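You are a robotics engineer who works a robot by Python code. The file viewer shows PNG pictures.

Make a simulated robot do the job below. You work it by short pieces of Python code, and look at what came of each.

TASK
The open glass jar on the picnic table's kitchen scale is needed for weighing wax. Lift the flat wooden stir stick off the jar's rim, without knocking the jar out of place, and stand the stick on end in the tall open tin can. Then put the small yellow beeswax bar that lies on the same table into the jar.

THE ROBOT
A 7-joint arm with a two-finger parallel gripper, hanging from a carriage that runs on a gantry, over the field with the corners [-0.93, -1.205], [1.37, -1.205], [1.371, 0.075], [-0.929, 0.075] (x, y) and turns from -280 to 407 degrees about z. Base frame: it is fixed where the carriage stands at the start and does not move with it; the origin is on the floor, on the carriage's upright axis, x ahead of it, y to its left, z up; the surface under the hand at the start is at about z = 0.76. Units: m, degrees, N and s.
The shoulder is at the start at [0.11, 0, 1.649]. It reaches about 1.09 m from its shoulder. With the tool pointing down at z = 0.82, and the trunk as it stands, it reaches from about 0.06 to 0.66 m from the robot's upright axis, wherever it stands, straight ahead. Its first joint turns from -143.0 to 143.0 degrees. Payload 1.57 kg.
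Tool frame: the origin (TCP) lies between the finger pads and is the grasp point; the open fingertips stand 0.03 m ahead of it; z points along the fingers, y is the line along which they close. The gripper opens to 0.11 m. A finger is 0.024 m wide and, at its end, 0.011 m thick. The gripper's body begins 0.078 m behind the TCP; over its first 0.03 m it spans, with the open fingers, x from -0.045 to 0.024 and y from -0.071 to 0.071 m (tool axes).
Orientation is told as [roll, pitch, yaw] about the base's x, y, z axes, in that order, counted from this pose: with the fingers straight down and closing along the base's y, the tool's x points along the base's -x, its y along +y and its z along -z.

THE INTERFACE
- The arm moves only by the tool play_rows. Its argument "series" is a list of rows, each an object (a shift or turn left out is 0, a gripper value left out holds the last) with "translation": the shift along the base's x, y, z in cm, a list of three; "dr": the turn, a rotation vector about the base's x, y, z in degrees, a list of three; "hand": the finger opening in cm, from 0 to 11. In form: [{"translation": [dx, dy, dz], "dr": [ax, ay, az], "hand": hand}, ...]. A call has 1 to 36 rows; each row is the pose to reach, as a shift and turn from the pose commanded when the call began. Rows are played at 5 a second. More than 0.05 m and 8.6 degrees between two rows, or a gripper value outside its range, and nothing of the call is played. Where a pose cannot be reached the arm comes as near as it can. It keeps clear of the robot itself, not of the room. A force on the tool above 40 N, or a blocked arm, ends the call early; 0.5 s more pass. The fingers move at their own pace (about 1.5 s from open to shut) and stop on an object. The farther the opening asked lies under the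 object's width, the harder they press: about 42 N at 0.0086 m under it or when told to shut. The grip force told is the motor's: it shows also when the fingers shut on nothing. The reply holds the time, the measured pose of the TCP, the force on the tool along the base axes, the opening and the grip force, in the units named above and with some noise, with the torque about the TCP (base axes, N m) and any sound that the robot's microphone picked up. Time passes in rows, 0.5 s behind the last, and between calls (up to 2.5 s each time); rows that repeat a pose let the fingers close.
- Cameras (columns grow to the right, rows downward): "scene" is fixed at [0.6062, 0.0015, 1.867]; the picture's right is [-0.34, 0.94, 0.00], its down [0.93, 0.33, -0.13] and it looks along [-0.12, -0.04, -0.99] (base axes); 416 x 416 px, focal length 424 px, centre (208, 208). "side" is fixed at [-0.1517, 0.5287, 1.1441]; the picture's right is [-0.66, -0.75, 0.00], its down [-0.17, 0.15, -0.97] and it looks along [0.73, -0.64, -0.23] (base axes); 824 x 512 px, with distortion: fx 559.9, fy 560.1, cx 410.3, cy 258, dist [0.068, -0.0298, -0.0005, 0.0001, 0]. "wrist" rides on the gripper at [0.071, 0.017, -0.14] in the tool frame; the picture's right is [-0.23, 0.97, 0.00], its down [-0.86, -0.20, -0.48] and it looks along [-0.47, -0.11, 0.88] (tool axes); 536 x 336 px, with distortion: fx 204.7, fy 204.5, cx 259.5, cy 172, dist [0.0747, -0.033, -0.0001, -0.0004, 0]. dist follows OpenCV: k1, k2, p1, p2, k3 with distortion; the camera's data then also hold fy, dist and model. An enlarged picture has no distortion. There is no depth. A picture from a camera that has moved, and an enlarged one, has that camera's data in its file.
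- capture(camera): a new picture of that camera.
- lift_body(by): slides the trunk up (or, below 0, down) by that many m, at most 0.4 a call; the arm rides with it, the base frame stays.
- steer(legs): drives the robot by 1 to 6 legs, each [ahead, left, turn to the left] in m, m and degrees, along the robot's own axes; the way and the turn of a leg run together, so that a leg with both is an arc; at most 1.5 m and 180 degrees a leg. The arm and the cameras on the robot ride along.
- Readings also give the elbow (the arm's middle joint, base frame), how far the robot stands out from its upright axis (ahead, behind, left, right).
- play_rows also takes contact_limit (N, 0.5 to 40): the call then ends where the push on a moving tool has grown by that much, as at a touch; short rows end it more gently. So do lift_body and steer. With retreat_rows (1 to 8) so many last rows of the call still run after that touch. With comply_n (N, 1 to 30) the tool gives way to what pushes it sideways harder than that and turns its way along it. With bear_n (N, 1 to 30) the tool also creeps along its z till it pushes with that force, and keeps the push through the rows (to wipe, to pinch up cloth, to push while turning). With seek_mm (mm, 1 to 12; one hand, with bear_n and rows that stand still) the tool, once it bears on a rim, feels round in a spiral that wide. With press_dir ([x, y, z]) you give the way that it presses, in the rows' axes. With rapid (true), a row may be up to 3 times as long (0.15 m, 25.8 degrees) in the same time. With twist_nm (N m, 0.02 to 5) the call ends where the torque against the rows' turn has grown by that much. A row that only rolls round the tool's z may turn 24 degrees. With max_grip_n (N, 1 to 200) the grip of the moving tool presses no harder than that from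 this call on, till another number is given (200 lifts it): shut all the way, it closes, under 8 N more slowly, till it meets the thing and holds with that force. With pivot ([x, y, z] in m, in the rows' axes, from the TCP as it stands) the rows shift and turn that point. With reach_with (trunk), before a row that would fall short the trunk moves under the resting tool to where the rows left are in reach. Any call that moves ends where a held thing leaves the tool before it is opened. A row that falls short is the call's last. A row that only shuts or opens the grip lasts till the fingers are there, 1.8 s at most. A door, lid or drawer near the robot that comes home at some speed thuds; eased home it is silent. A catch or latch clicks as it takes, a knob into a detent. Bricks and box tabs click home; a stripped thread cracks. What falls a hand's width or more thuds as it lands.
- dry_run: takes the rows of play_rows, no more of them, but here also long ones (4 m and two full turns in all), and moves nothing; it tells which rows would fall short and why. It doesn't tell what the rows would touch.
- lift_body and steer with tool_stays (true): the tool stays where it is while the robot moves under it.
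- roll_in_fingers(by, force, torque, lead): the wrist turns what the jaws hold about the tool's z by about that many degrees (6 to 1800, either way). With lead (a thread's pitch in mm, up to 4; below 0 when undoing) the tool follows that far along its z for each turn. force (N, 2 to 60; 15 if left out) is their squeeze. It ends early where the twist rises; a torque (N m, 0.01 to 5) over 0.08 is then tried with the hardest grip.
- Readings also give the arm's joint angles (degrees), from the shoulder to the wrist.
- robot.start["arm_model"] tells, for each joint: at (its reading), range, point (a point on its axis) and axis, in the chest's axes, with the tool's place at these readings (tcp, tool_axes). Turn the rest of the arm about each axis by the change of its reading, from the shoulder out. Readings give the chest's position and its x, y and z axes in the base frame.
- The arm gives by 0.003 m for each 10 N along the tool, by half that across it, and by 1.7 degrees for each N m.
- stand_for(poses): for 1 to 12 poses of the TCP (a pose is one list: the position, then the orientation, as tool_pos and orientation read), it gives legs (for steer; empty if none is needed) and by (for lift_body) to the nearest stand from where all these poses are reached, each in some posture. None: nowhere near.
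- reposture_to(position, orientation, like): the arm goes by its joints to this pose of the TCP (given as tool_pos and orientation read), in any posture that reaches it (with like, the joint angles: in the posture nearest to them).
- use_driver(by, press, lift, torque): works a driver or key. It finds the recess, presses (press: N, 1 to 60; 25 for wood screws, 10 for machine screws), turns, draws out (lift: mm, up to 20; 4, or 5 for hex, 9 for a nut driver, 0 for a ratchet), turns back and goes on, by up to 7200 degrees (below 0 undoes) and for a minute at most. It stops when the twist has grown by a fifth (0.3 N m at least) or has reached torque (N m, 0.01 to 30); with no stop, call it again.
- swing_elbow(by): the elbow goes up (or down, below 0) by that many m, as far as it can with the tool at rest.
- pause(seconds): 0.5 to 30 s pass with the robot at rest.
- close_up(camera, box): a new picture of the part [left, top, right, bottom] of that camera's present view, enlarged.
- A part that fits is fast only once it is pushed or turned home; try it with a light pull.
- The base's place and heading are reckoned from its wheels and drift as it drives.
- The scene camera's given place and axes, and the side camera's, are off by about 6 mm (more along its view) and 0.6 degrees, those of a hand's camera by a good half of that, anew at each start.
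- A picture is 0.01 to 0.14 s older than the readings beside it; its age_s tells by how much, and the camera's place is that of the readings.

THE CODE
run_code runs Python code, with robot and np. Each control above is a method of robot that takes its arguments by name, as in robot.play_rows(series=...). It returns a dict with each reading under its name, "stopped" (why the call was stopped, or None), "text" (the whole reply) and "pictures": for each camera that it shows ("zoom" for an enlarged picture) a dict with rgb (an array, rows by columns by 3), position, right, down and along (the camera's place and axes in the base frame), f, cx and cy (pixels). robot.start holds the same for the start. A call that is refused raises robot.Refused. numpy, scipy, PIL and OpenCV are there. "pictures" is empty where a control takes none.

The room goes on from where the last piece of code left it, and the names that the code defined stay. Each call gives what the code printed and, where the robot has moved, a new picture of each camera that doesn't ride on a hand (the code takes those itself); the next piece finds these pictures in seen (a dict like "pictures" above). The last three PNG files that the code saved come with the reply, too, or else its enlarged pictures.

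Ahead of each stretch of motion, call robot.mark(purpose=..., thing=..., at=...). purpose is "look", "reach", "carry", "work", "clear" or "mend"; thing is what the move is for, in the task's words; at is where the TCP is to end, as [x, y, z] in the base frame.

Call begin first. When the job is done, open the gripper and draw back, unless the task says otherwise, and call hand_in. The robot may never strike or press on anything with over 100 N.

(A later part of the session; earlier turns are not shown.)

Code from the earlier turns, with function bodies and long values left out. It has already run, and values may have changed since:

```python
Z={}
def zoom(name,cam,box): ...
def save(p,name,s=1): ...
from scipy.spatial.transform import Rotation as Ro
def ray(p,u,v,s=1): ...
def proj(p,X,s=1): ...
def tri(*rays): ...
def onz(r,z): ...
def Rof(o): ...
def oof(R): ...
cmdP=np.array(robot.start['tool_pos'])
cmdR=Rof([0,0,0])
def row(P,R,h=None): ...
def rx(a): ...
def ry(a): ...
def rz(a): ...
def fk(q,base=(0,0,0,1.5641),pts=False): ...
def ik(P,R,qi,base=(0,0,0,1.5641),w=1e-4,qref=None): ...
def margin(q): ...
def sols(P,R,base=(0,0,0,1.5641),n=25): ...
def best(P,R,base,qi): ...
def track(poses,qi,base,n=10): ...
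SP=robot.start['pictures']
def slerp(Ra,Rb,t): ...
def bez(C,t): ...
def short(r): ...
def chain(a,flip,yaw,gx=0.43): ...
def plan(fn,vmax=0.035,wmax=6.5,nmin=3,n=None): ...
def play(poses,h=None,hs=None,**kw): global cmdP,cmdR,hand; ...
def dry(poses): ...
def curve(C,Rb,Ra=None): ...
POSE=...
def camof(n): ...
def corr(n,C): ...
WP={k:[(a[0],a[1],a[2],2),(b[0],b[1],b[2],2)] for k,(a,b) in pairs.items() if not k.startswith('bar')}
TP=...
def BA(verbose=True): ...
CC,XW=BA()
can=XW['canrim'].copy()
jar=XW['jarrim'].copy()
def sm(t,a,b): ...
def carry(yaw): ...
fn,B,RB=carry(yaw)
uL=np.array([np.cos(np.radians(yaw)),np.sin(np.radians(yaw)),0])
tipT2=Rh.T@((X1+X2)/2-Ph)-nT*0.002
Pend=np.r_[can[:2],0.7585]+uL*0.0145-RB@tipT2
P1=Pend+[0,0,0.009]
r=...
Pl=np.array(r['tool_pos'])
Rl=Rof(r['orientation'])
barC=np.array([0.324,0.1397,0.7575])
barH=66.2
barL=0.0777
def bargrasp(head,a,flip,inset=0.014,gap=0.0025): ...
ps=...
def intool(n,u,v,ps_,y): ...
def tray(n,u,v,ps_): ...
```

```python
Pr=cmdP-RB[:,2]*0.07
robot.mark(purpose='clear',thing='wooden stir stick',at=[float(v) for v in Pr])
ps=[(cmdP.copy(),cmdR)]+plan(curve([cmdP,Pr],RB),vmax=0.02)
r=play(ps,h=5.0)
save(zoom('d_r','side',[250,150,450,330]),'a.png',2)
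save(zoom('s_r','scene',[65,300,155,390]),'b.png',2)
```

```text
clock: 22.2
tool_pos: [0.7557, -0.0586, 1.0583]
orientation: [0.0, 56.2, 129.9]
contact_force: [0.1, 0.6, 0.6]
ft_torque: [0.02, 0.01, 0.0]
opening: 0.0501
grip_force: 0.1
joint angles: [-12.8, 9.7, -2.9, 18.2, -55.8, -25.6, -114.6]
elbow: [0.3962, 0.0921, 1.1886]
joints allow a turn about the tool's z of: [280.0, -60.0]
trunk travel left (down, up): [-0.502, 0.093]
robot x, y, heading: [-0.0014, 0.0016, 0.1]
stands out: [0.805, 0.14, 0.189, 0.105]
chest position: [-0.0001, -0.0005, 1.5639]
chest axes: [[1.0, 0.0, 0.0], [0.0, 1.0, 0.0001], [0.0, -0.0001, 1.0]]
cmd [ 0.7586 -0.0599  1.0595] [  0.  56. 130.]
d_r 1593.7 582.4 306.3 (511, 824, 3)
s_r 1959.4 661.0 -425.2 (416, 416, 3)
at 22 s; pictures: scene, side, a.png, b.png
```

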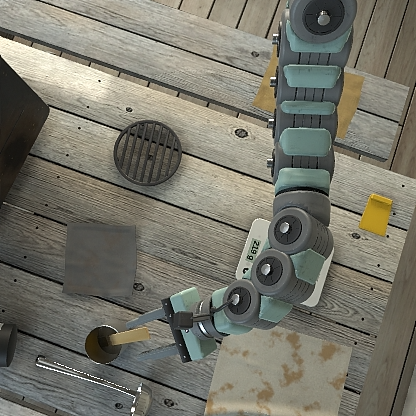

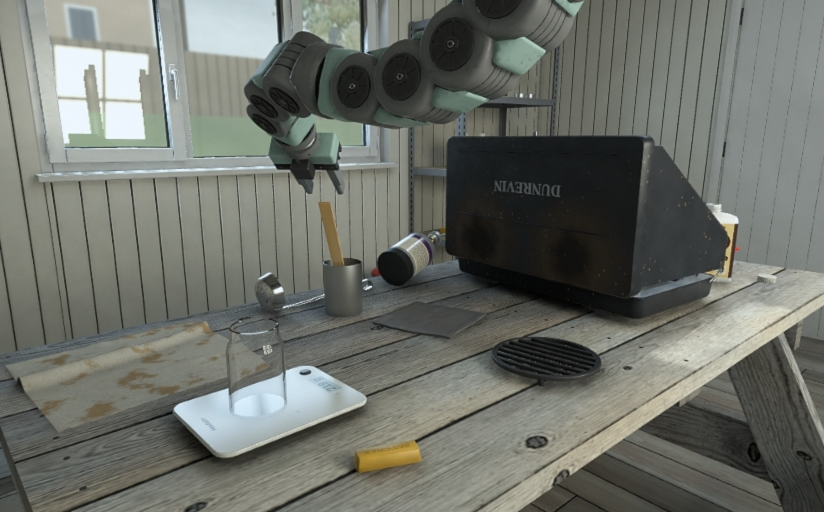

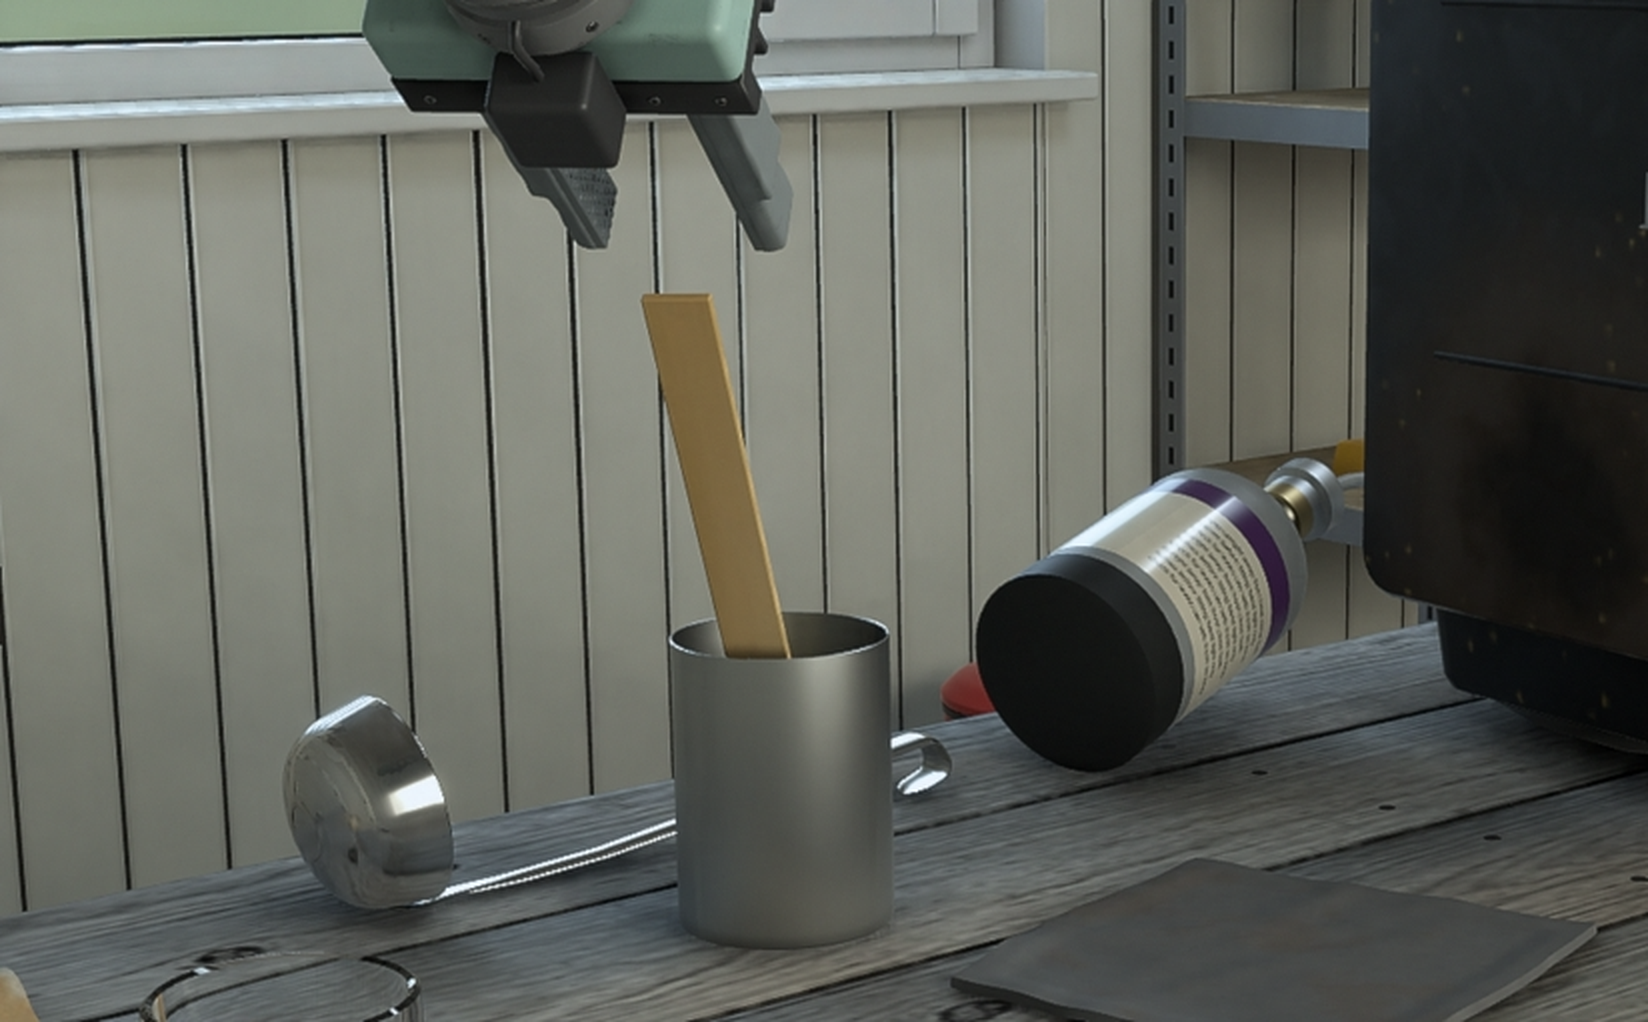

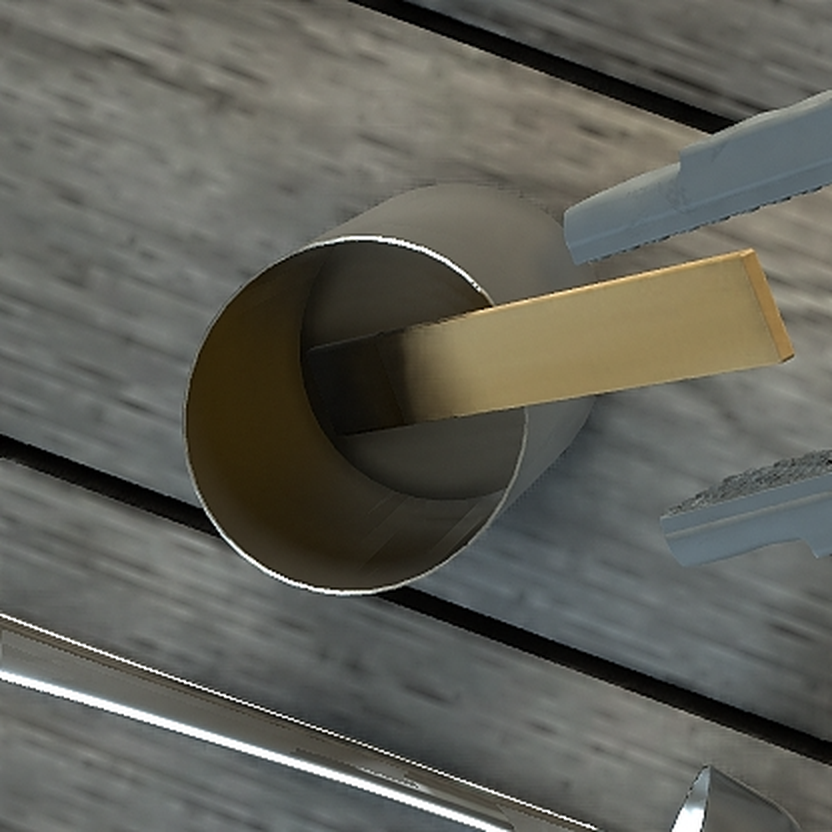

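```python
T1,e1=tri(ray(corr('d_r',CC),643,297,2),ray(corr('s_r',CC),788,358,2)); T2,e2=tri(ray(corr('d_r',CC),711,297,2),ray(corr('s_r',CC),746,252,2))
top=(T1+T2)/2; foot=onz(ray(corr('s_r',CC),323,393,2),0.763)
print(top,e1,e2,foot,np.linalg.norm(top-foot),np.degrees(np.arccos((top-foot)[2]/np.linalg.norm(top-foot))))
import itertools
def boxpts(x,y,z,n=4): return np.array(list(itertools.product(np.linspace(*x,n),np.linspace(*y,n),np.linspace(*z,n))))
def handpts(op): return np.vstack([boxpts((-.012,.012),(op/2,op/2+.017),(-.078,.03)),boxpts((-.012,.012),(-op/2-.017,-op/2),(-.078,.03)),boxpts((-.026,.026),(-.062,.062),(-.125,-.078)),boxpts((-.048,-.02),(-.017,.017),(-.125,-.082)),boxpts((.06,.094),(0,.038),(-.168,-.134)),boxpts((-.05,.05),(-.05,.05),(-.26,-.17))])
stickpts=np.linspace(foot,top,30)
jarpts=np.array([[jar[0]+.038*np.cos(t),jar[1]+.038*np.sin(t),z] for t in np.linspace(0,6.28,16) for z in np.linspace(.78,.893,5)])
def clear(ps,op,O): return [round(float(np.linalg.norm((P+handpts(op)@R.T)[:,None]-O[None],axis=2).min()),3) for P,R in ps]
for a,flip in ((63,1),(60,0)):
    head=barH
    Gb,Rb=bargrasp(head,a,flip); F=rz(np.pi) if flip else np.eye(3)
    pre=Gb+[0,0,0.045]-Rb[:,2]*0.01
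    C=[cmdP,cmdP+[-0.14,0.10,0.06],pre+[0.03,-0.03,0.14],pre]
    fn=lambda t:(bez(C,t),slerp(RB,Rb,sm(t,0.05,0.97)))
    ps=plan(fn,vmax=0.04,wmax=7.5)
    print(a,flip,len(ps),dry(ps+[(Gb,Rb)]))
    print(clear(ps,0.05,stickpts)[:10],min(clear(ps,0.05,jarpts)),min((P+handpts(0.05)@R.T)[:,2].min() for P,R in ps))
    for tl in (5,15):
      for hd in (head,head+25,head+50):
        RJ=Rof([0,tl,hd])@F; J=jar+[0,0,0.11]
        p2=ps[::2]+[(Gb,Rb)]+[(bez([Gb,Gb+[0,0,0.2],J+[-0.05,0,0.03],J],t),slerp(Rb,RJ,sm(t,0.05,1))) for t in np.linspace(0,1,15)[1:]]+[(jar+[0,0,0.01],RJ)]
        print('   ',tl,hd,dry(p2))
```

```text
[ 0.7579 -0.0632  1.0166] [0.0005, 0.0005] [0.0005, 0.0005] [ 0.8658 -0.1861  0.763 ] 0.3017135634298236 32.81722441952957
63 1 25 every row is in reach
[0.032, 0.032, 0.032, 0.041, 0.063, 0.093, 0.124, 0.153, 0.176, 0.196] 0.123 0.8095399049973954
    5 66.2 every row is in reach
    5 91.2 every row is in reach
    5 116.2 every row is in reach
    15 66.2 every row is in reach
    15 91.2 every row is in reach
    15 116.2 every row is in reach
60 0 26 every row is in reach
[0.032, 0.032, 0.032, 0.04, 0.061, 0.086, 0.11, 0.133, 0.156, 0.177] 0.126 0.8099999999999998
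    5 66.2 every row is in reach
    5 91.2 every row is in reach
    5 116.2 every row is in reach
    15 66.2 every row is in reach
    15 91.2 every row is in reach
    15 116.2 every row is in reach
at 22 s; pictures: scene, side
```

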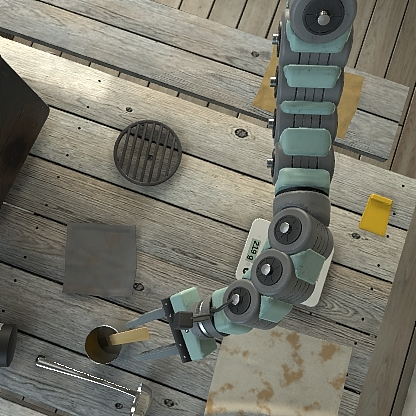

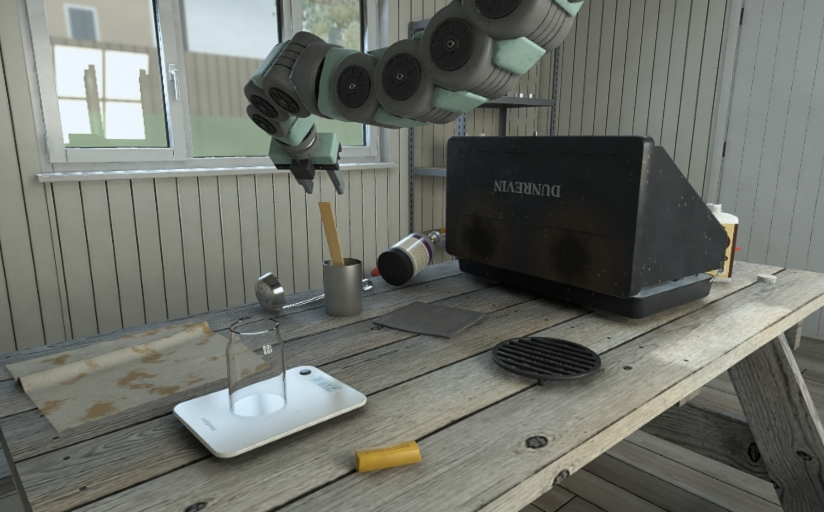

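```python
a,flip,head=63,1,barH
Gb,Rb=bargrasp(head,a,flip); F=rz(np.pi)
pre=Gb+[0,0,0.045]-Rb[:,2]*0.01
C=[cmdP,cmdP+[-0.14,0.10,0.06],pre+[0.03,-0.03,0.14],pre]
ps=plan(lambda t:(bez(C,t),slerp(RB,Rb,sm(t,0.05,0.97))),vmax=0.04,wmax=7.5)
robot.mark(purpose='reach',thing='beeswax bar',at=[float(v) for v in Gb])
r=play(ps)
POSE['pb']=(np.array(r['tool_pos']),Rof(r['orientation']),r['opening'])
save(zoom('d_pb','side',[330,360,530,490]),'a.png',2)
save(zoom('w_pb','wrist',[190,125,350,225]),'b.png',2)
save(zoom('s_pb','scene',[250,145,320,215]),'c.png',2)
```

```text
clock: 27.6
tool_pos: [0.3023, 0.0894, 0.8316]
orientation: [-0.2, 63.1, -113.8]
contact_force: [-0.1, 0.4, -0.3]
ft_torque: [0.02, 0.01, -0.01]
opening: 0.0501
grip_force: 0.1
joint angles: [-49.6, -13.3, 15.3, 17.3, -10.9, 13.1, -149.0]
elbow: [0.0991, -0.2107, 1.128]
joints allow a turn about the tool's z of: [360.0, -40.0]
trunk travel left (down, up): [-0.502, 0.093]
robot x, y, heading: [-0.0014, 0.0016, 0.1]
stands out: [0.348, 0.14, 0.133, 0.281]
chest position: [-0.0001, -0.0006, 1.564]
chest axes: [[1.0, 0.0, 0.0], [0.0, 1.0, 0.0], [0.0, 0.0, 1.0]]
cmd [0.3018 0.0893 0.8339] [   0.    63.  -113.8]
d_pb 2233.3 334.1 -404.9 (511, 824, 3)
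w_pb 681.8 233.8 156.0 (332, 536, 3)
s_pb 2519.2 -249.6 374.4 (416, 416, 3)
at 28 s; pictures: scene, side, a.png, b.png, c.png
```

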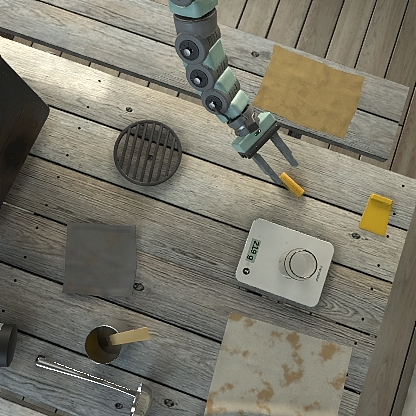

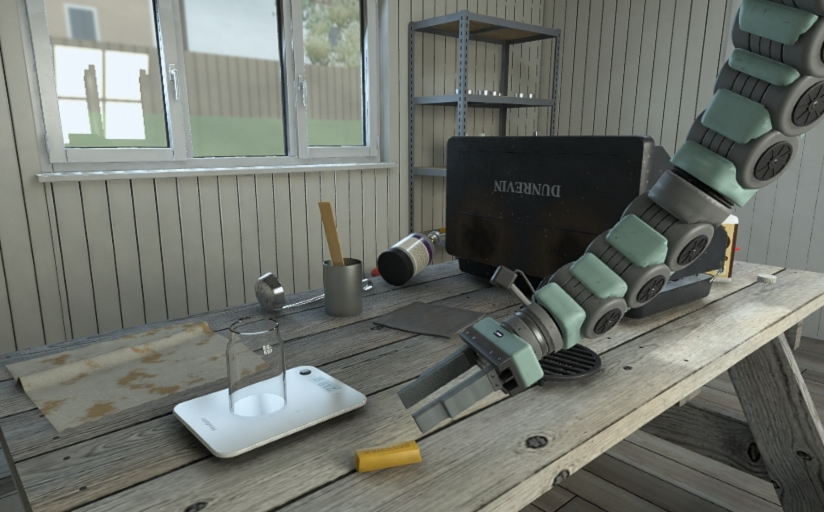

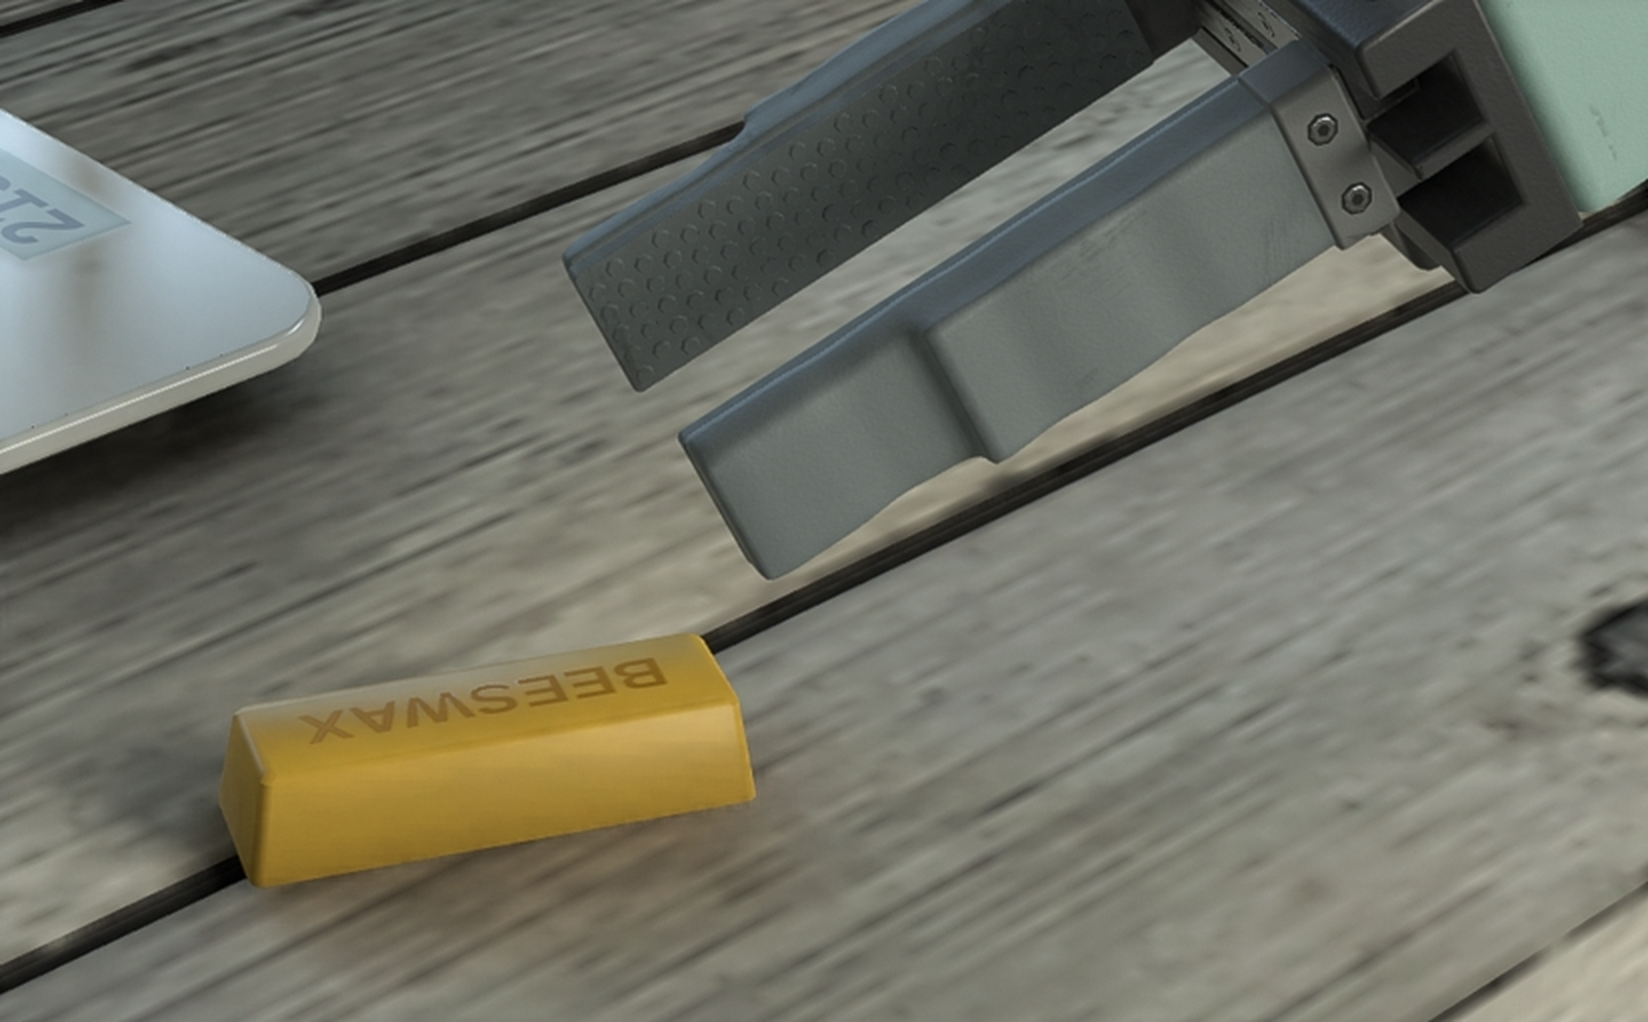

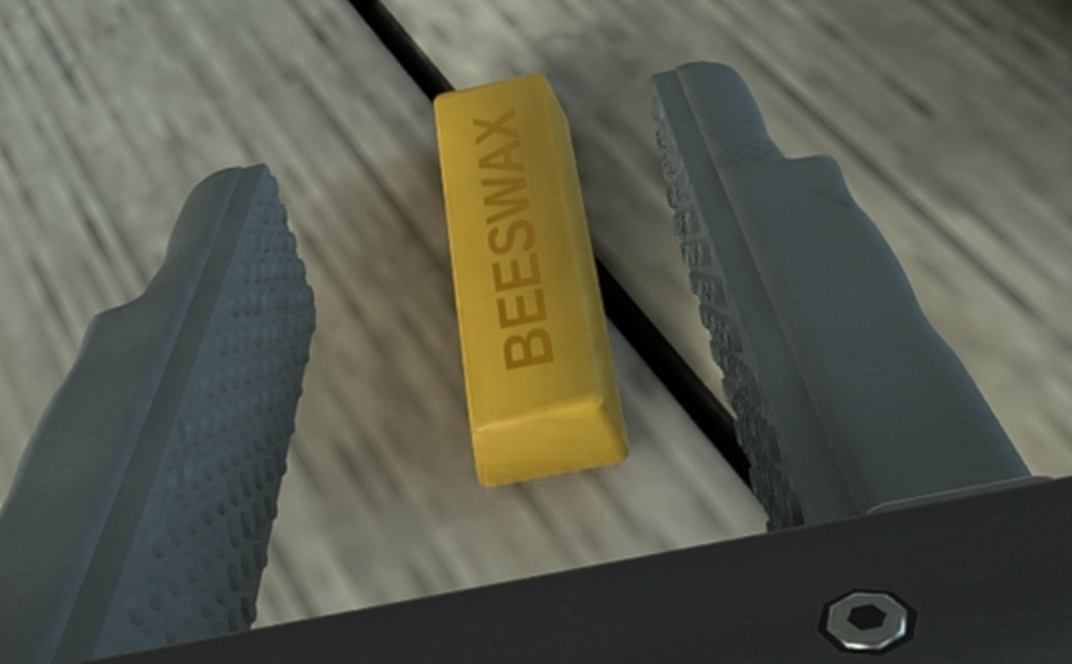

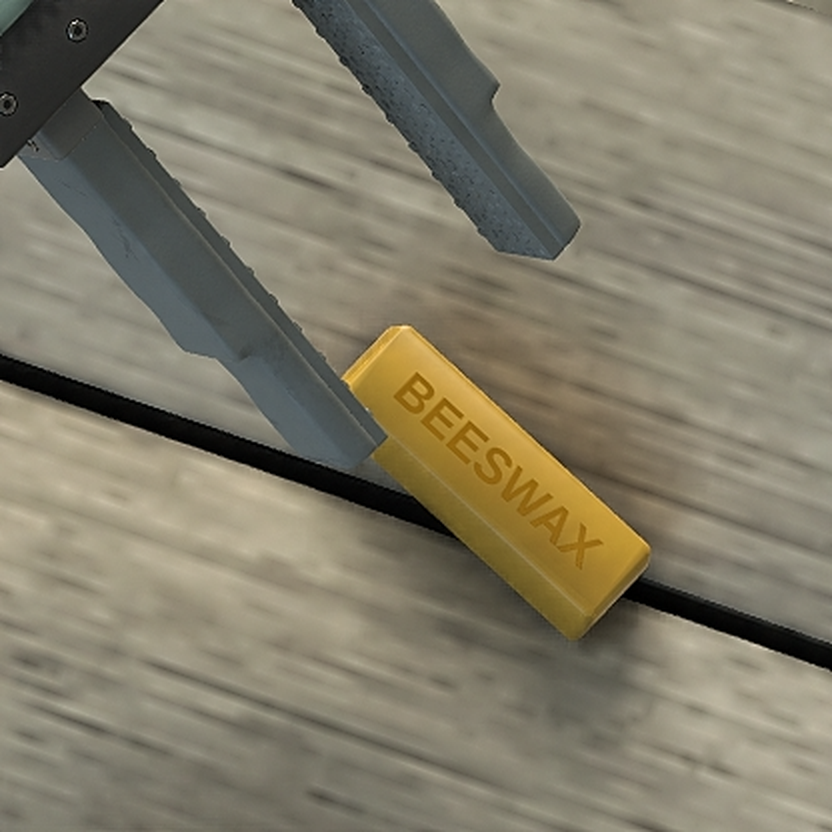

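```python
Wc0=SP['wrist']; P0_,R0_,_=POSE['start']
def now(n=3):
    out=[]
    for i in range(n):
        c=robot.capture(camera='wrist'); w=c['pictures']['wrist']; out.append(c)
    return out
cs=now(); print(cs[0]['text']); 
for c in cs: w=c['pictures']['wrist']; print(c.get('tool_pos'),c.get('orientation'),w['position'],w['along'])
print(Z['w_pb']['position'],Z['w_pb']['along'])
for n,k in (('W0','start'),('w_pre','pre'),('w_g','g'),('w_h','h'),('w_l','l'),('w_pb','pb')):
    P,R,_=POSE[k]; print(k,R.T@(Z[n]['position']-P),R.T@Z[n]['along'],R.T@Z[n]['right'])
P,R,op=POSE['pb']
for sx,sy in ((1,1),(-1,1),(1,-1),(-1,-1)):
    X=P+R@[sx*0.0114,sy*(op/2+0.0009),0.0297]; print(sx,sy,[proj(corr(n,CC),X,2).round(0) for n in ('d_pb','s_pb','w_pb')])
for nm,obs in (('Bbot near',[('d_pb',756,798),('w_pb',481,487)]),('Btop far',[('d_pb',701,634),('w_pb',601,401)]),('Xtop far',[('d_pb',236,711),('w_pb',543,74),('sbar',411,433)]),('Xtop near',[('d_pb',267,778),('w_pb',435,97),('sbar',470,368)]),('Xbot far',[('d_pb',218,802),('w_pb',569,119),('sbar',396,462)]),('Bbot far',[('w_pb',630,459),('sbar',139,226)])):
    print(nm,*tri(*[ray(corr(n,CC),u,v,2) for n,u,v in obs]))
```

```text
taken
None None [ 0.2803 -0.0017  0.9592] [ 0.1307  0.5684 -0.8123]
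None None [ 0.2803 -0.0017  0.9592] [ 0.1307  0.5684 -0.8123]
None None [ 0.2803 -0.0017  0.9592] [ 0.1307  0.5684 -0.8123]
[ 0.2803 -0.0017  0.9592] [ 0.1307  0.5684 -0.8123]
start [ 0.0712  0.0163 -0.1399] [-0.4638 -0.1112  0.8789] [-0.2295  0.9733  0.0021]
pre [ 0.0706  0.0169 -0.1401] [-0.4668 -0.1074  0.8778] [-0.2271  0.9739 -0.0017]
g [ 0.072   0.0154 -0.1409] [-0.4665 -0.11    0.8776] [-0.2272  0.9738  0.0012]
h [ 0.0722  0.0174 -0.1406] [-0.4643 -0.1121  0.8786] [-0.2262  0.9741  0.0047]
l [ 0.0706  0.0163 -0.1405] [-0.4651 -0.1083  0.8786] [-0.2275  0.9738 -0.0005]
pb [ 0.0721  0.0161 -0.14  ] [-0.4652 -0.1067  0.8787] [-0.2293  0.9733 -0.0031]
1 1 [array([580., 277.]), array([383., 431.]), array([654.,  85.])]
-1 1 [array([643., 387.]), array([330., 418.]), array([682., 239.])]
1 -1 [array([684., 430.]), array([548., 255.]), array([273., 172.])]
-1 -1 [array([751., 547.]), array([492., 245.]), array([321., 318.])]
Bbot near [0.2963 0.1096 0.7589] [0.0001, 0.0001]
Btop far [0.3179 0.1022 0.7744] [0.0007, 0.0007]
Xtop far [0.348  0.1689 0.7741] [0.0004, 0.0005, 0.0002]
Xtop near [0.3294 0.1769 0.7747] [0.0003, 0.0005, 0.0004]
Xbot far [0.3515 0.1702 0.7577] [0.0004, 0.0006, 0.0004]
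Bbot far [0.3198 0.0999 0.7574] [0.0, 0.0]
at 28 s; pictures: none, as the robot has not moved
```

```python
def camR(w):
    M=np.array([w['right'],w['down'],w['along']]).T; U,_,V=np.linalg.svd(M); return U@V
prs=(('W0','start'),('w_pre','pre'),('w_g','g'),('w_h','h'),('w_l','l'),('w_pb','pb'))
mR=Ro.from_matrix([POSE[k][1].T@camR(Z[n]) for n,k in prs]).mean().as_matrix()
mP=np.mean([(camR(Z[n])@mR.T).T@(Z[n]['position']-POSE[k][0]) for n,k in prs],axis=0); print(mP,mR.T)
def toolfrom(w):
    R=camR(w)@mR.T; return np.array(w['position'])-R@mP,R
for n,k in prs:
    P,R=toolfrom(Z[n]); print(k,P,oof(R).round(2),P-POSE[k][0]); POSE[k]=(P,R,POSE[k][2])
TP+=[('pb','pad',1,1,'d_pb',572,276),('pb','pad',-1,1,'d_pb',640,391),('pb','pad',1,-1,'d_pb',679,434),('pb','pad',1,1,'s_pb',385,437),('pb','pad',1,-1,'s_pb',552,259),('pb','pad',-1,-1,'s_pb',495,250),('pb','pad',1,1,'w_pb',652,77),('pb','pad',1,-1,'w_pb',266,164),
('h','s1',1,1,'s_h',401,219),('h','s2',1,-1,'s_h',512,552),('h','s1',1,-1,'s_h',545,651),('l','s1',1,1,'s_l',662,133),('l','s2',1,-1,'s_l',786,494),('l','s1',1,-1,'s_l',823,601),
('l','s1',-1,-1,'d_l',501,207),('l','s2',-1,1,'d_l',713,209),('l','s1',-1,1,'d_l',776,210),('g','s1',1,1,'d_g',767,454),('g','s2',1,1,'d_g',867,429),('g','s2',1,-1,'d_g',1092,373)]
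WP['Bbn']=[('d_pb',756,798,2),('w_pb',481,487,2)]
WP['Xtf']=[('d_pb',236,711,2),('w_pb',543,74,2),('sbar',411,433,2)]
WP['Xtn']=[('d_pb',267,778,2),('w_pb',435,97,2),('sbar',470,368,2)]
WP['Xbf']=[('d_pb',218,802,2),('w_pb',569,119,2),('sbar',396,462,2)]
WP['Bbf']=[('w_pb',630,459,2),('sbar',139,226,2)]
WP['spot'].append(('w_g',329,122,2)); WP['l1'].append(('w_g',68,235,2)); WP['l2'].append(('w_g',146,216,2))
CC,XW=BA()
```

```text
[ 0.0714  0.0164 -0.1403] [[-0.2278  0.9737  0.0005]
 [-0.8553 -0.1999 -0.478 ]
 [-0.4653 -0.1093  0.8784]]
start [ 0.6246 -0.3714  1.1549] [-0.08 -0.02 -0.  ] [-0.     -0.0004 -0.0005]
pre [0.4073 0.2088 0.9667] [  0.06 -44.99   0.66] [0.0008 0.0008 0.0006]
g [0.4084 0.2048 0.904 ] [  0.2  -45.18  -0.35] [-0.0007 -0.0011  0.0002]
h [ 0.8009 -0.1094  1.1558] [  0.01  55.98 130.17] [-0.0002 -0.0006  0.0009]
l [ 0.7955 -0.104   1.0198] [  0.08  55.91 130.13] [-0.0004  0.0004 -0.0006]
pb [0.3027 0.0899 0.832 ] [  -0.16   63.09 -114.  ] [0.0004 0.0005 0.0004]
l1 w_pre [-2.4 -0.1]
l1 w_g [ 3.4 -0.4]
l2 w_g [ 3.1 -0.9]
spot w_pre [-2.2  0.6]
spot w_g [4.6 0. ]
pre pad 1 -1 d_pre [-3.   0.9]
g s2 1 1 d_g [ 2.3 -0.2]
g s2 1 -1 d_g [ 2.5 -0.5]
cost 87.5781807705224 260
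[[-0.0018 -0.0011  0.0056]
 [ 0.0025  0.0007  0.0043]
 [ 0.0006 -0.0002 -0.0004]] [[ 0.7001  0.401   0.0764]
 [ 0.6487  0.174   0.0345]
 [ 0.3468 -0.4877  0.2233]]
[ 0.0114  0.0298  0.0011  0.023   0.0462  0.0252 -0.0877]
near+y [0.3716 0.2175 0.8975]
near-y [0.3717 0.1942 0.8972]
far+y [0.6707 0.2173 0.8975]
far-y [0.6711 0.194  0.8972]
wax+y [0.6128 0.2172 0.8974]
wax-y [0.6129 0.1943 0.8972]
T [0.5768 0.0993 0.7788]
l1 [0.4908 0.0872 0.7778]
l2 [0.4902 0.1116 0.7783]
l3 [0.5503 0.0878 0.7779]
l4 [0.5492 0.1121 0.7784]
spot [0.4738 0.1729 0.7772]
nail [0.5911 0.42   0.7581]
canrim [ 0.8435 -0.16    0.8711]
jarrim [0.5217 0.2059 0.8929]
knot2 [ 0.7059 -0.1453  0.7581]
Bbn [0.2966 0.1092 0.7591]
Xtf [0.3481 0.1685 0.7743]
Xtn [0.3295 0.1765 0.7749]
Xbf [0.3516 0.1698 0.7579]
Bbf [0.3197 0.0994 0.7579]
at 28 s; pictures: none, as the robot has not moved
```

```python
cmdP=np.array([0.3025,0.0897,0.8318]); cmdR=Rof([-0.1,63.05,-113.9])
barC=np.array([0.324,0.1397,0.758]); barH=66.0; head=barH; jar=XW['jarrim'].copy()
Gb,Rb=bargrasp(head,a,flip,inset=0.015,gap=0.002)
ps=plan(curve([cmdP,Gb],Rb),vmax=0.01); print(len(ps),dry(ps))
robot.mark(purpose='reach',thing='beeswax bar',at=[float(v) for v in Gb])
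r=play(ps,h=4.2,contact_limit=6)
if not r['stopped']:
    r=play([ps[-1]]*2,h=0,max_grip_n=22)
save(zoom('d_gb','side',[330,380,530,505]),'a.png',2)
save(zoom('w_gb','wrist',[190,85,350,185]),'b.png',2)
POSE['gb']=(*toolfrom(Z['w_gb']),r['opening'])
```

```text
7 every row is in reach
clock: 30.2
tool_pos: [0.3033, 0.0982, 0.7855]
orientation: [-0.1, 63.1, -114.4]
contact_force: [-0.1, 0.3, -0.7]
ft_torque: [0.03, 0.05, 0.03]
opening: 0.042
grip_force: 0.1
joint angles: [-50.9, -10.0, 11.7, 12.5, -15.1, 16.1, -152.6]
elbow: [0.1058, -0.173, 1.0951]
joints allow a turn about the tool's z of: [360.0, -20.0]
trunk travel left (down, up): [-0.502, 0.093]
robot x, y, heading: [-0.0014, 0.0016, 0.1]
stands out: [0.347, 0.14, 0.14, 0.243]
chest position: [-0.0001, -0.0006, 1.564]
chest axes: [[1.0, 0.0, -0.0001], [0.0, 1.0, -0.0001], [0.0001, 0.0001, 1.0]]
cmd [0.3056 0.0985 0.7843] [   0.   63. -114.]
clock: 32.0
tool_pos: [0.3036, 0.0984, 0.7853]
orientation: [-0.1, 63.1, -114.5]
contact_force: [-0.1, -0.2, 0.6]
mean force: [-0.23, -0.14, -0.01]
ft_torque: [0.02, 0.01, -0.02]
opening: 0.0238
grip_force: 21.0
joint angles: [-51.0, -9.9, 11.7, 12.5, -15.1, 16.1, -152.6]
elbow: [0.1078, -0.1745, 1.0924]
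joints allow a turn about the tool's z of: [360.0, -20.0]
trunk travel left (down, up): [-0.502, 0.093]
robot x, y, heading: [-0.0014, 0.0016, 0.1]
stands out: [0.338, 0.14, 0.137, 0.243]
chest position: [-0.0001, -0.0006, 1.564]
chest axes: [[1.0, 0.0, 0.0], [0.0, 1.0, 0.0], [0.0, 0.0, 1.0]]
cmd [0.3056 0.0985 0.7843] [   0.   63. -114.]
d_gb 2318.8 331.1 -501.2 (511, 824, 3)
w_gb 686.1 233.5 288.1 (332, 536, 3)
at 32 s; pictures: scene, side, a.png, b.png
```

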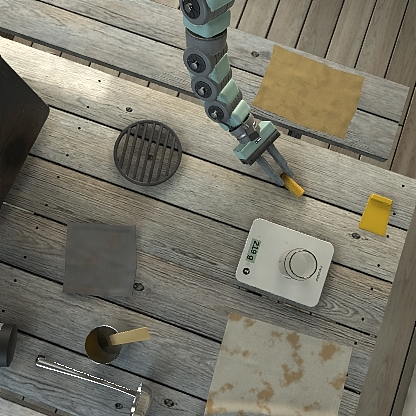

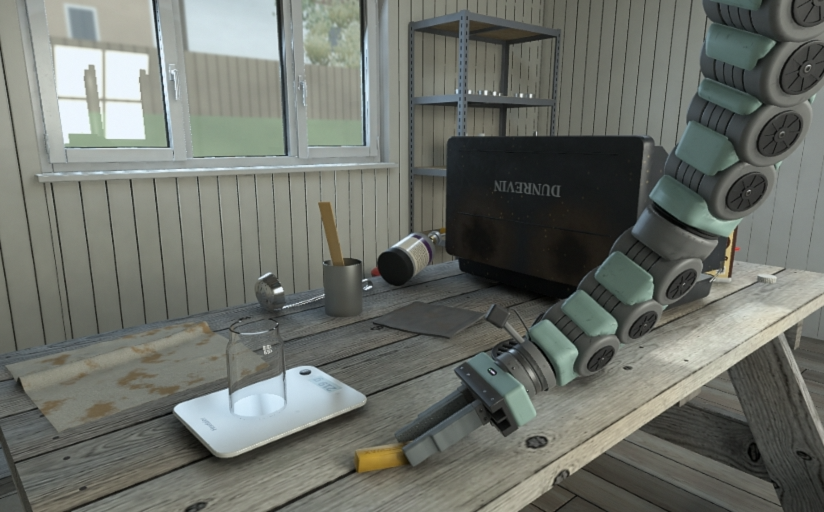

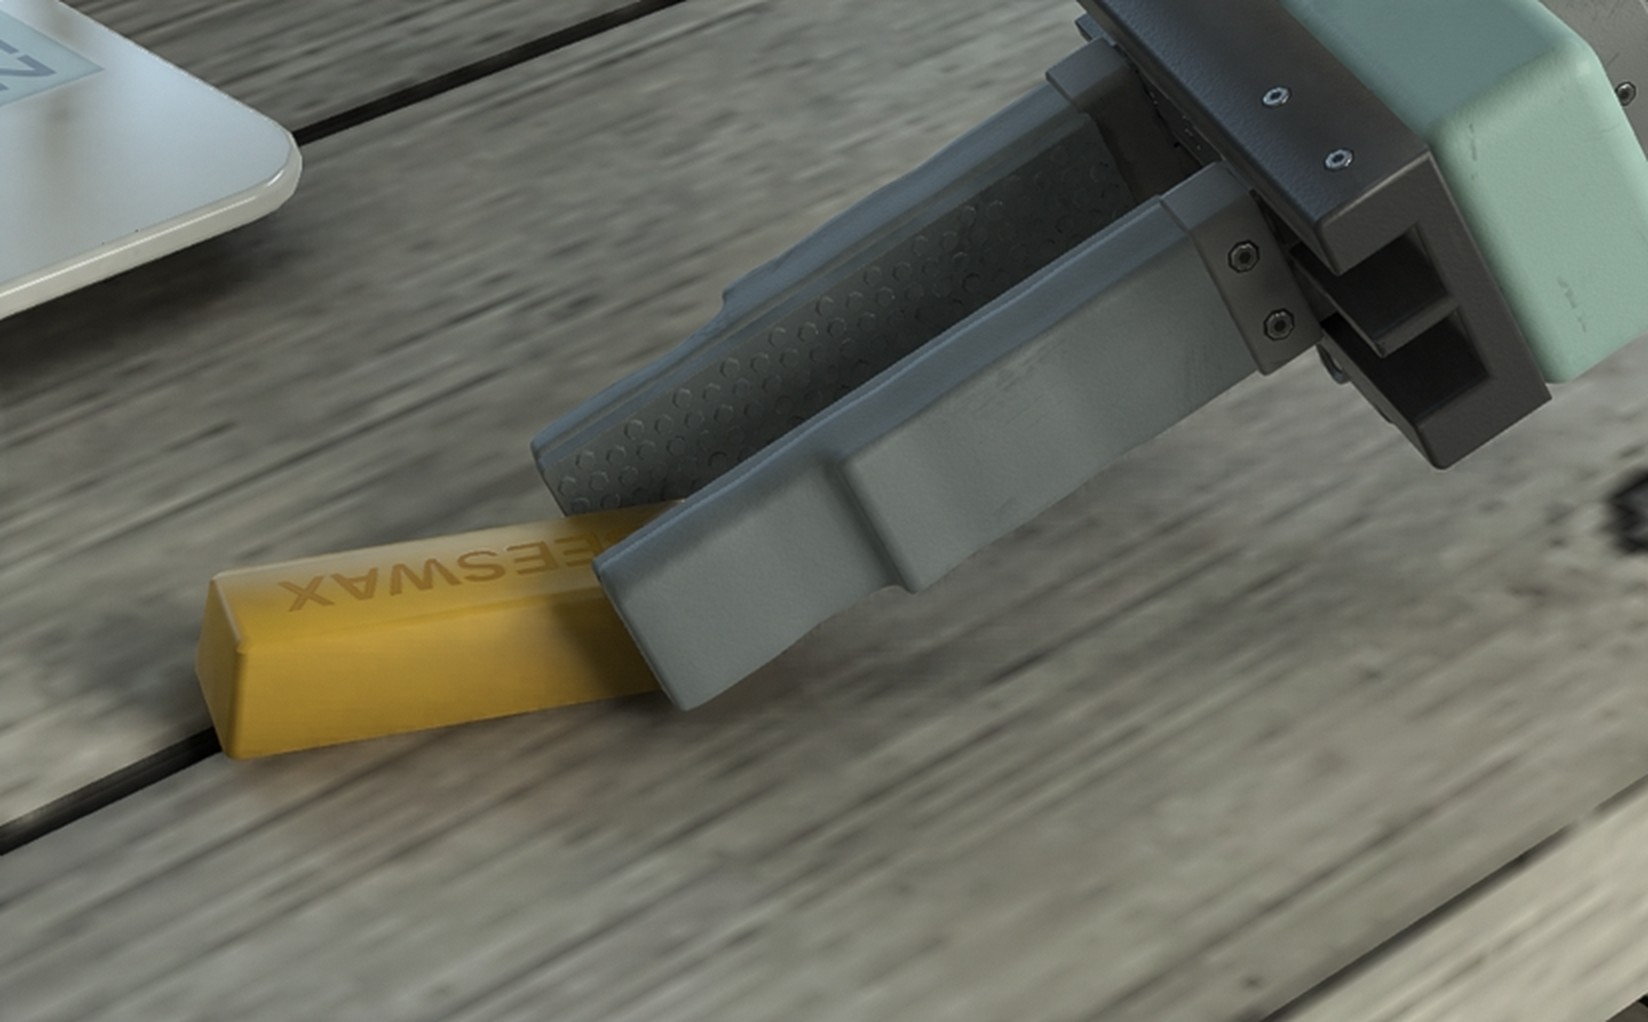

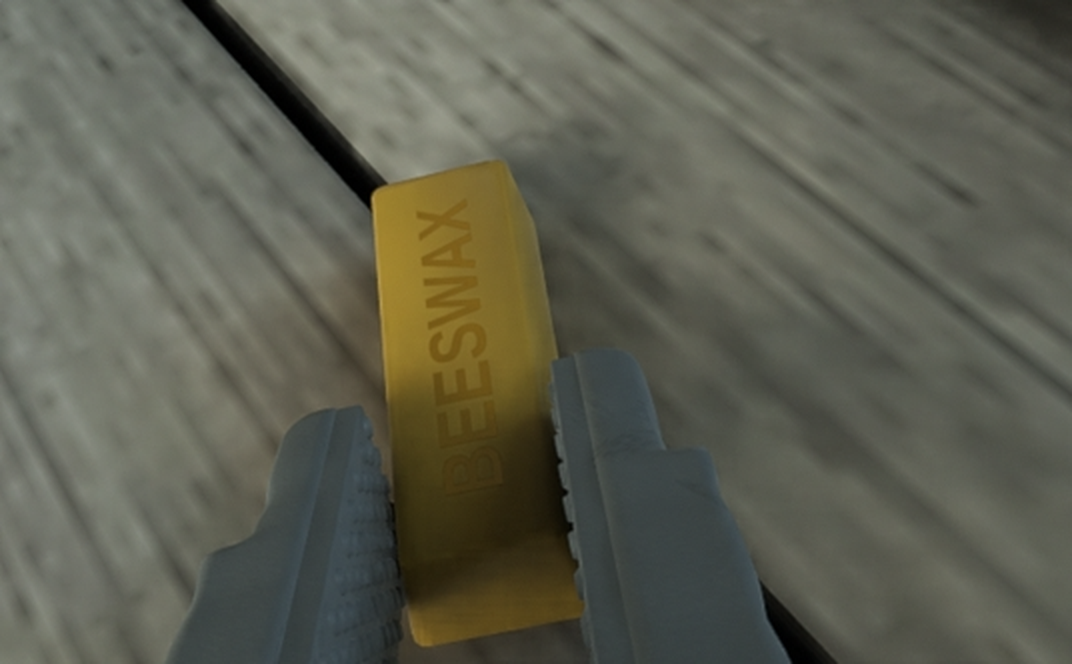

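```python
Pgb=np.array([0.3035,0.0983,0.7854]); Rgb=Rof([-0.1,63.1,-114.4])
sb=np.array([np.cos(np.radians(barH)),np.sin(np.radians(barH)),0]); wb=np.cross([0,0,1],sb)
bw=np.array([barC+sb*l*(0.0389-0.0028*h)+wb*w*(0.0125-0.0026*h)+[0,0,0.0168*h] for l in np.linspace(-1,1,14) for w in (-1,1) for h in (0,1)])
barT=(bw-Pgb)@Rgb; barT[:,1]-=barT[:,1].mean(); endT=barT[-4:].mean(0); print(endT)
def fing(op): return np.array([[x,s*(op/2+0.011+(0.03-z)*0.08),z] for x in(-.012,.012) for s in(-1,1) for z in np.linspace(-0.004,0.03,18)])
def jr(z): return np.interp(jar[2]-z,[0,0.016,0.028,0.2],[0.0292,0.0292,0.035,0.035])
def jclear(P,R,pts):
    X=P+pts@R.T; m=X[:,2]<jar[2]+0.002
    return (jr(X[m,2])-np.linalg.norm(X[m,:2]-jar[:2],axis=1)).min() if m.any() else 9
for tl in (0,5,10,15):
    RJ=Rof([0,tl,head])@F
    for dep in (0.0,0.01,0.02,0.03):
        bst=max(((min(jclear(P,RJ,fing(0.0275)),jclear(P,RJ,barT)),o,P) for o in np.linspace(-.015,.015,31) for P in [jar+sb*o-[0,0,dep]-RJ[:,2]*0.03]),key=lambda t:t[0])
        P=bst[2]; print(tl,dep,'clear',round(bst[0],4),'closed',round(jclear(P,RJ,fing(0.0238)),4),'bar',round(jclear(P,RJ,barT),4),'off',round(bst[1],3),'drop',round((P+barT@RJ.T)[:,2].min()-0.782,3))
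RJ=Rof([0,10,head])@F; J=jar+[0,0,0.028]-RJ@endT
C=[cmdP,cmdP+[0,0,0.13],J+[-0.12,-0.05,0.05],J]
fnJ=lambda t:(bez(C,t),slerp(Rb,RJ,sm(t,0.03,0.95)))
ps=plan(fnJ,vmax=0.025,wmax=6); print(len(ps),dry(ps+[(jar+[0,0,0.01],RJ)]))
print([round(float(np.linalg.norm((P+barT@R.T)[:,None]-jarpts[None],axis=2).min()),3) for P,R in ps]); print([round((P+barT@R.T)[:,2].min(),3) for P,R in ps])
```

```text
[ 0.0209 -0.0002  0.0832]
0 0.0 clear 0.0017 closed 0.0033 bar 0.0055 off 0.0 drop 0.053
0 0.01 clear 0.001 closed 0.0026 bar 0.0046 off 0.0 drop 0.043
0 0.02 clear 0.0002 closed 0.0019 bar 0.0046 off 0.0 drop 0.033
0 0.03 clear -0.0005 closed 0.0012 bar 0.0055 off 0.0 drop 0.023
5 0.0 clear 0.0015 closed 0.0031 bar 0.0091 off 0.0 drop 0.052
5 0.01 clear 0.0008 closed 0.0025 bar 0.0065 off -0.001 drop 0.042
5 0.02 clear 0.0002 closed 0.0018 bar 0.0037 off -0.002 drop 0.032
5 0.03 clear -0.0006 closed 0.0011 bar 0.0034 off -0.003 drop 0.022
10 0.0 clear 0.0037 closed 0.0055 bar 0.0041 off -0.008 drop 0.051
10 0.01 clear 0.0006 closed 0.0022 bar 0.0063 off -0.002 drop 0.041
10 0.02 clear -0.0001 closed 0.0014 bar 0.003 off -0.004 drop 0.031
10 0.03 clear -0.0009 closed 0.0007 bar 0.0013 off -0.006 drop 0.021
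15 0.0 clear 0.0037 closed 0.0055 bar 0.004 off -0.008 drop 0.051
15 0.01 clear 0.0005 closed 0.002 bar 0.0061 off -0.003 drop 0.041
15 0.02 clear -0.0004 closed 0.0011 bar 0.0033 off -0.005 drop 0.031
15 0.03 clear -0.0013 closed 0.0002 bar 0.0007 off -0.008 drop 0.021
23 every row is in reach
[0.137, 0.136, 0.135, 0.134, 0.131, 0.127, 0.121, 0.115, 0.108, 0.1, 0.092, 0.084, 0.076, 0.069, 0.061, 0.053, 0.043, 0.035, 0.033, 0.031, 0.032, 0.033, 0.033]
[np.float64(0.758), np.float64(0.763), np.float64(0.774), np.float64(0.788), np.float64(0.805), np.float64(0.823), np.float64(0.839), np.float64(0.853), np.float64(0.865), np.float64(0.875), np.float64(0.884), np.float64(0.892), np.float64(0.9), np.float64(0.907), np.float64(0.915), np.float64(0.921), np.float64(0.926), np.float64(0.927), np.float64(0.925), np.float64(0.922), np.float64(0.919), np.float64(0.917), np.float64(0.917)]
at 32 s; pictures: scene, side
```

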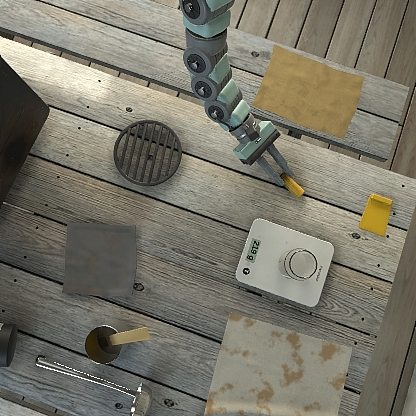

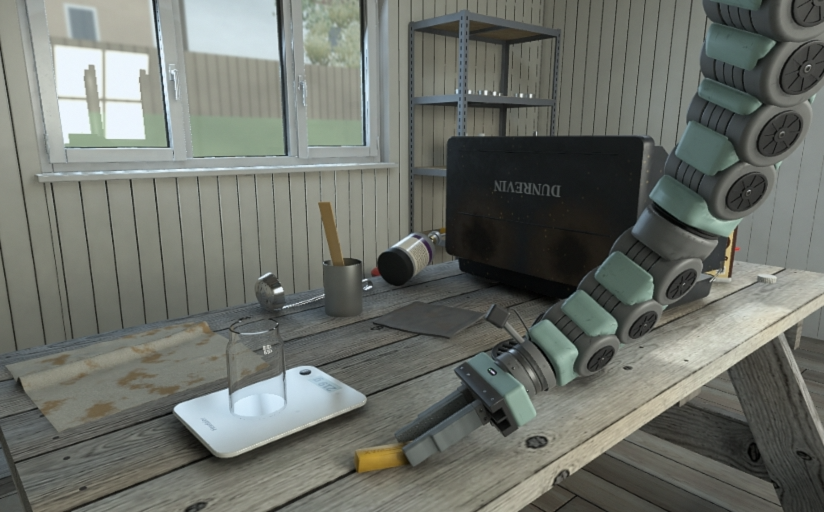

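```python
RJ=Rof([0,6,head])@F; J=jar+[0,0,0.026]-sb*0.004-RJ@endT
C=[cmdP,cmdP+[0,0,0.14],J+[-0.12,-0.05,0.06],J]
fnJ=lambda t:(bez(C,t),slerp(Rb,RJ,sm(t,0.03,0.95)))
ps=plan(fnJ,vmax=0.025,wmax=6); d=dry(ps+[(jar+[0,0,0.015],RJ)]); print(len(ps),d,min(clear(ps,0.024,stickpts)))
if d=='every row is in reach':
    robot.mark(purpose='carry',thing='beeswax bar',at=[float(v) for v in jar+[0,0,0.018]])
    r=play(ps)
    save(zoom('d_j','side',[170,220,350,350]),'a.png',2)
    save(zoom('w_j','wrist',[180,85,340,195]),'b.png',2)
    POSE['j']=(*toolfrom(Z['w_j']),r['opening']); print(POSE['j'][0],oof(POSE['j'][1]))
```

```text
22 row 12, 13 (row 12: joint 3, 4 at its end (1 is at the shoulder); short by 0.01 m and 3.0 degrees 0.295
at 32 s; pictures: scene, side
```

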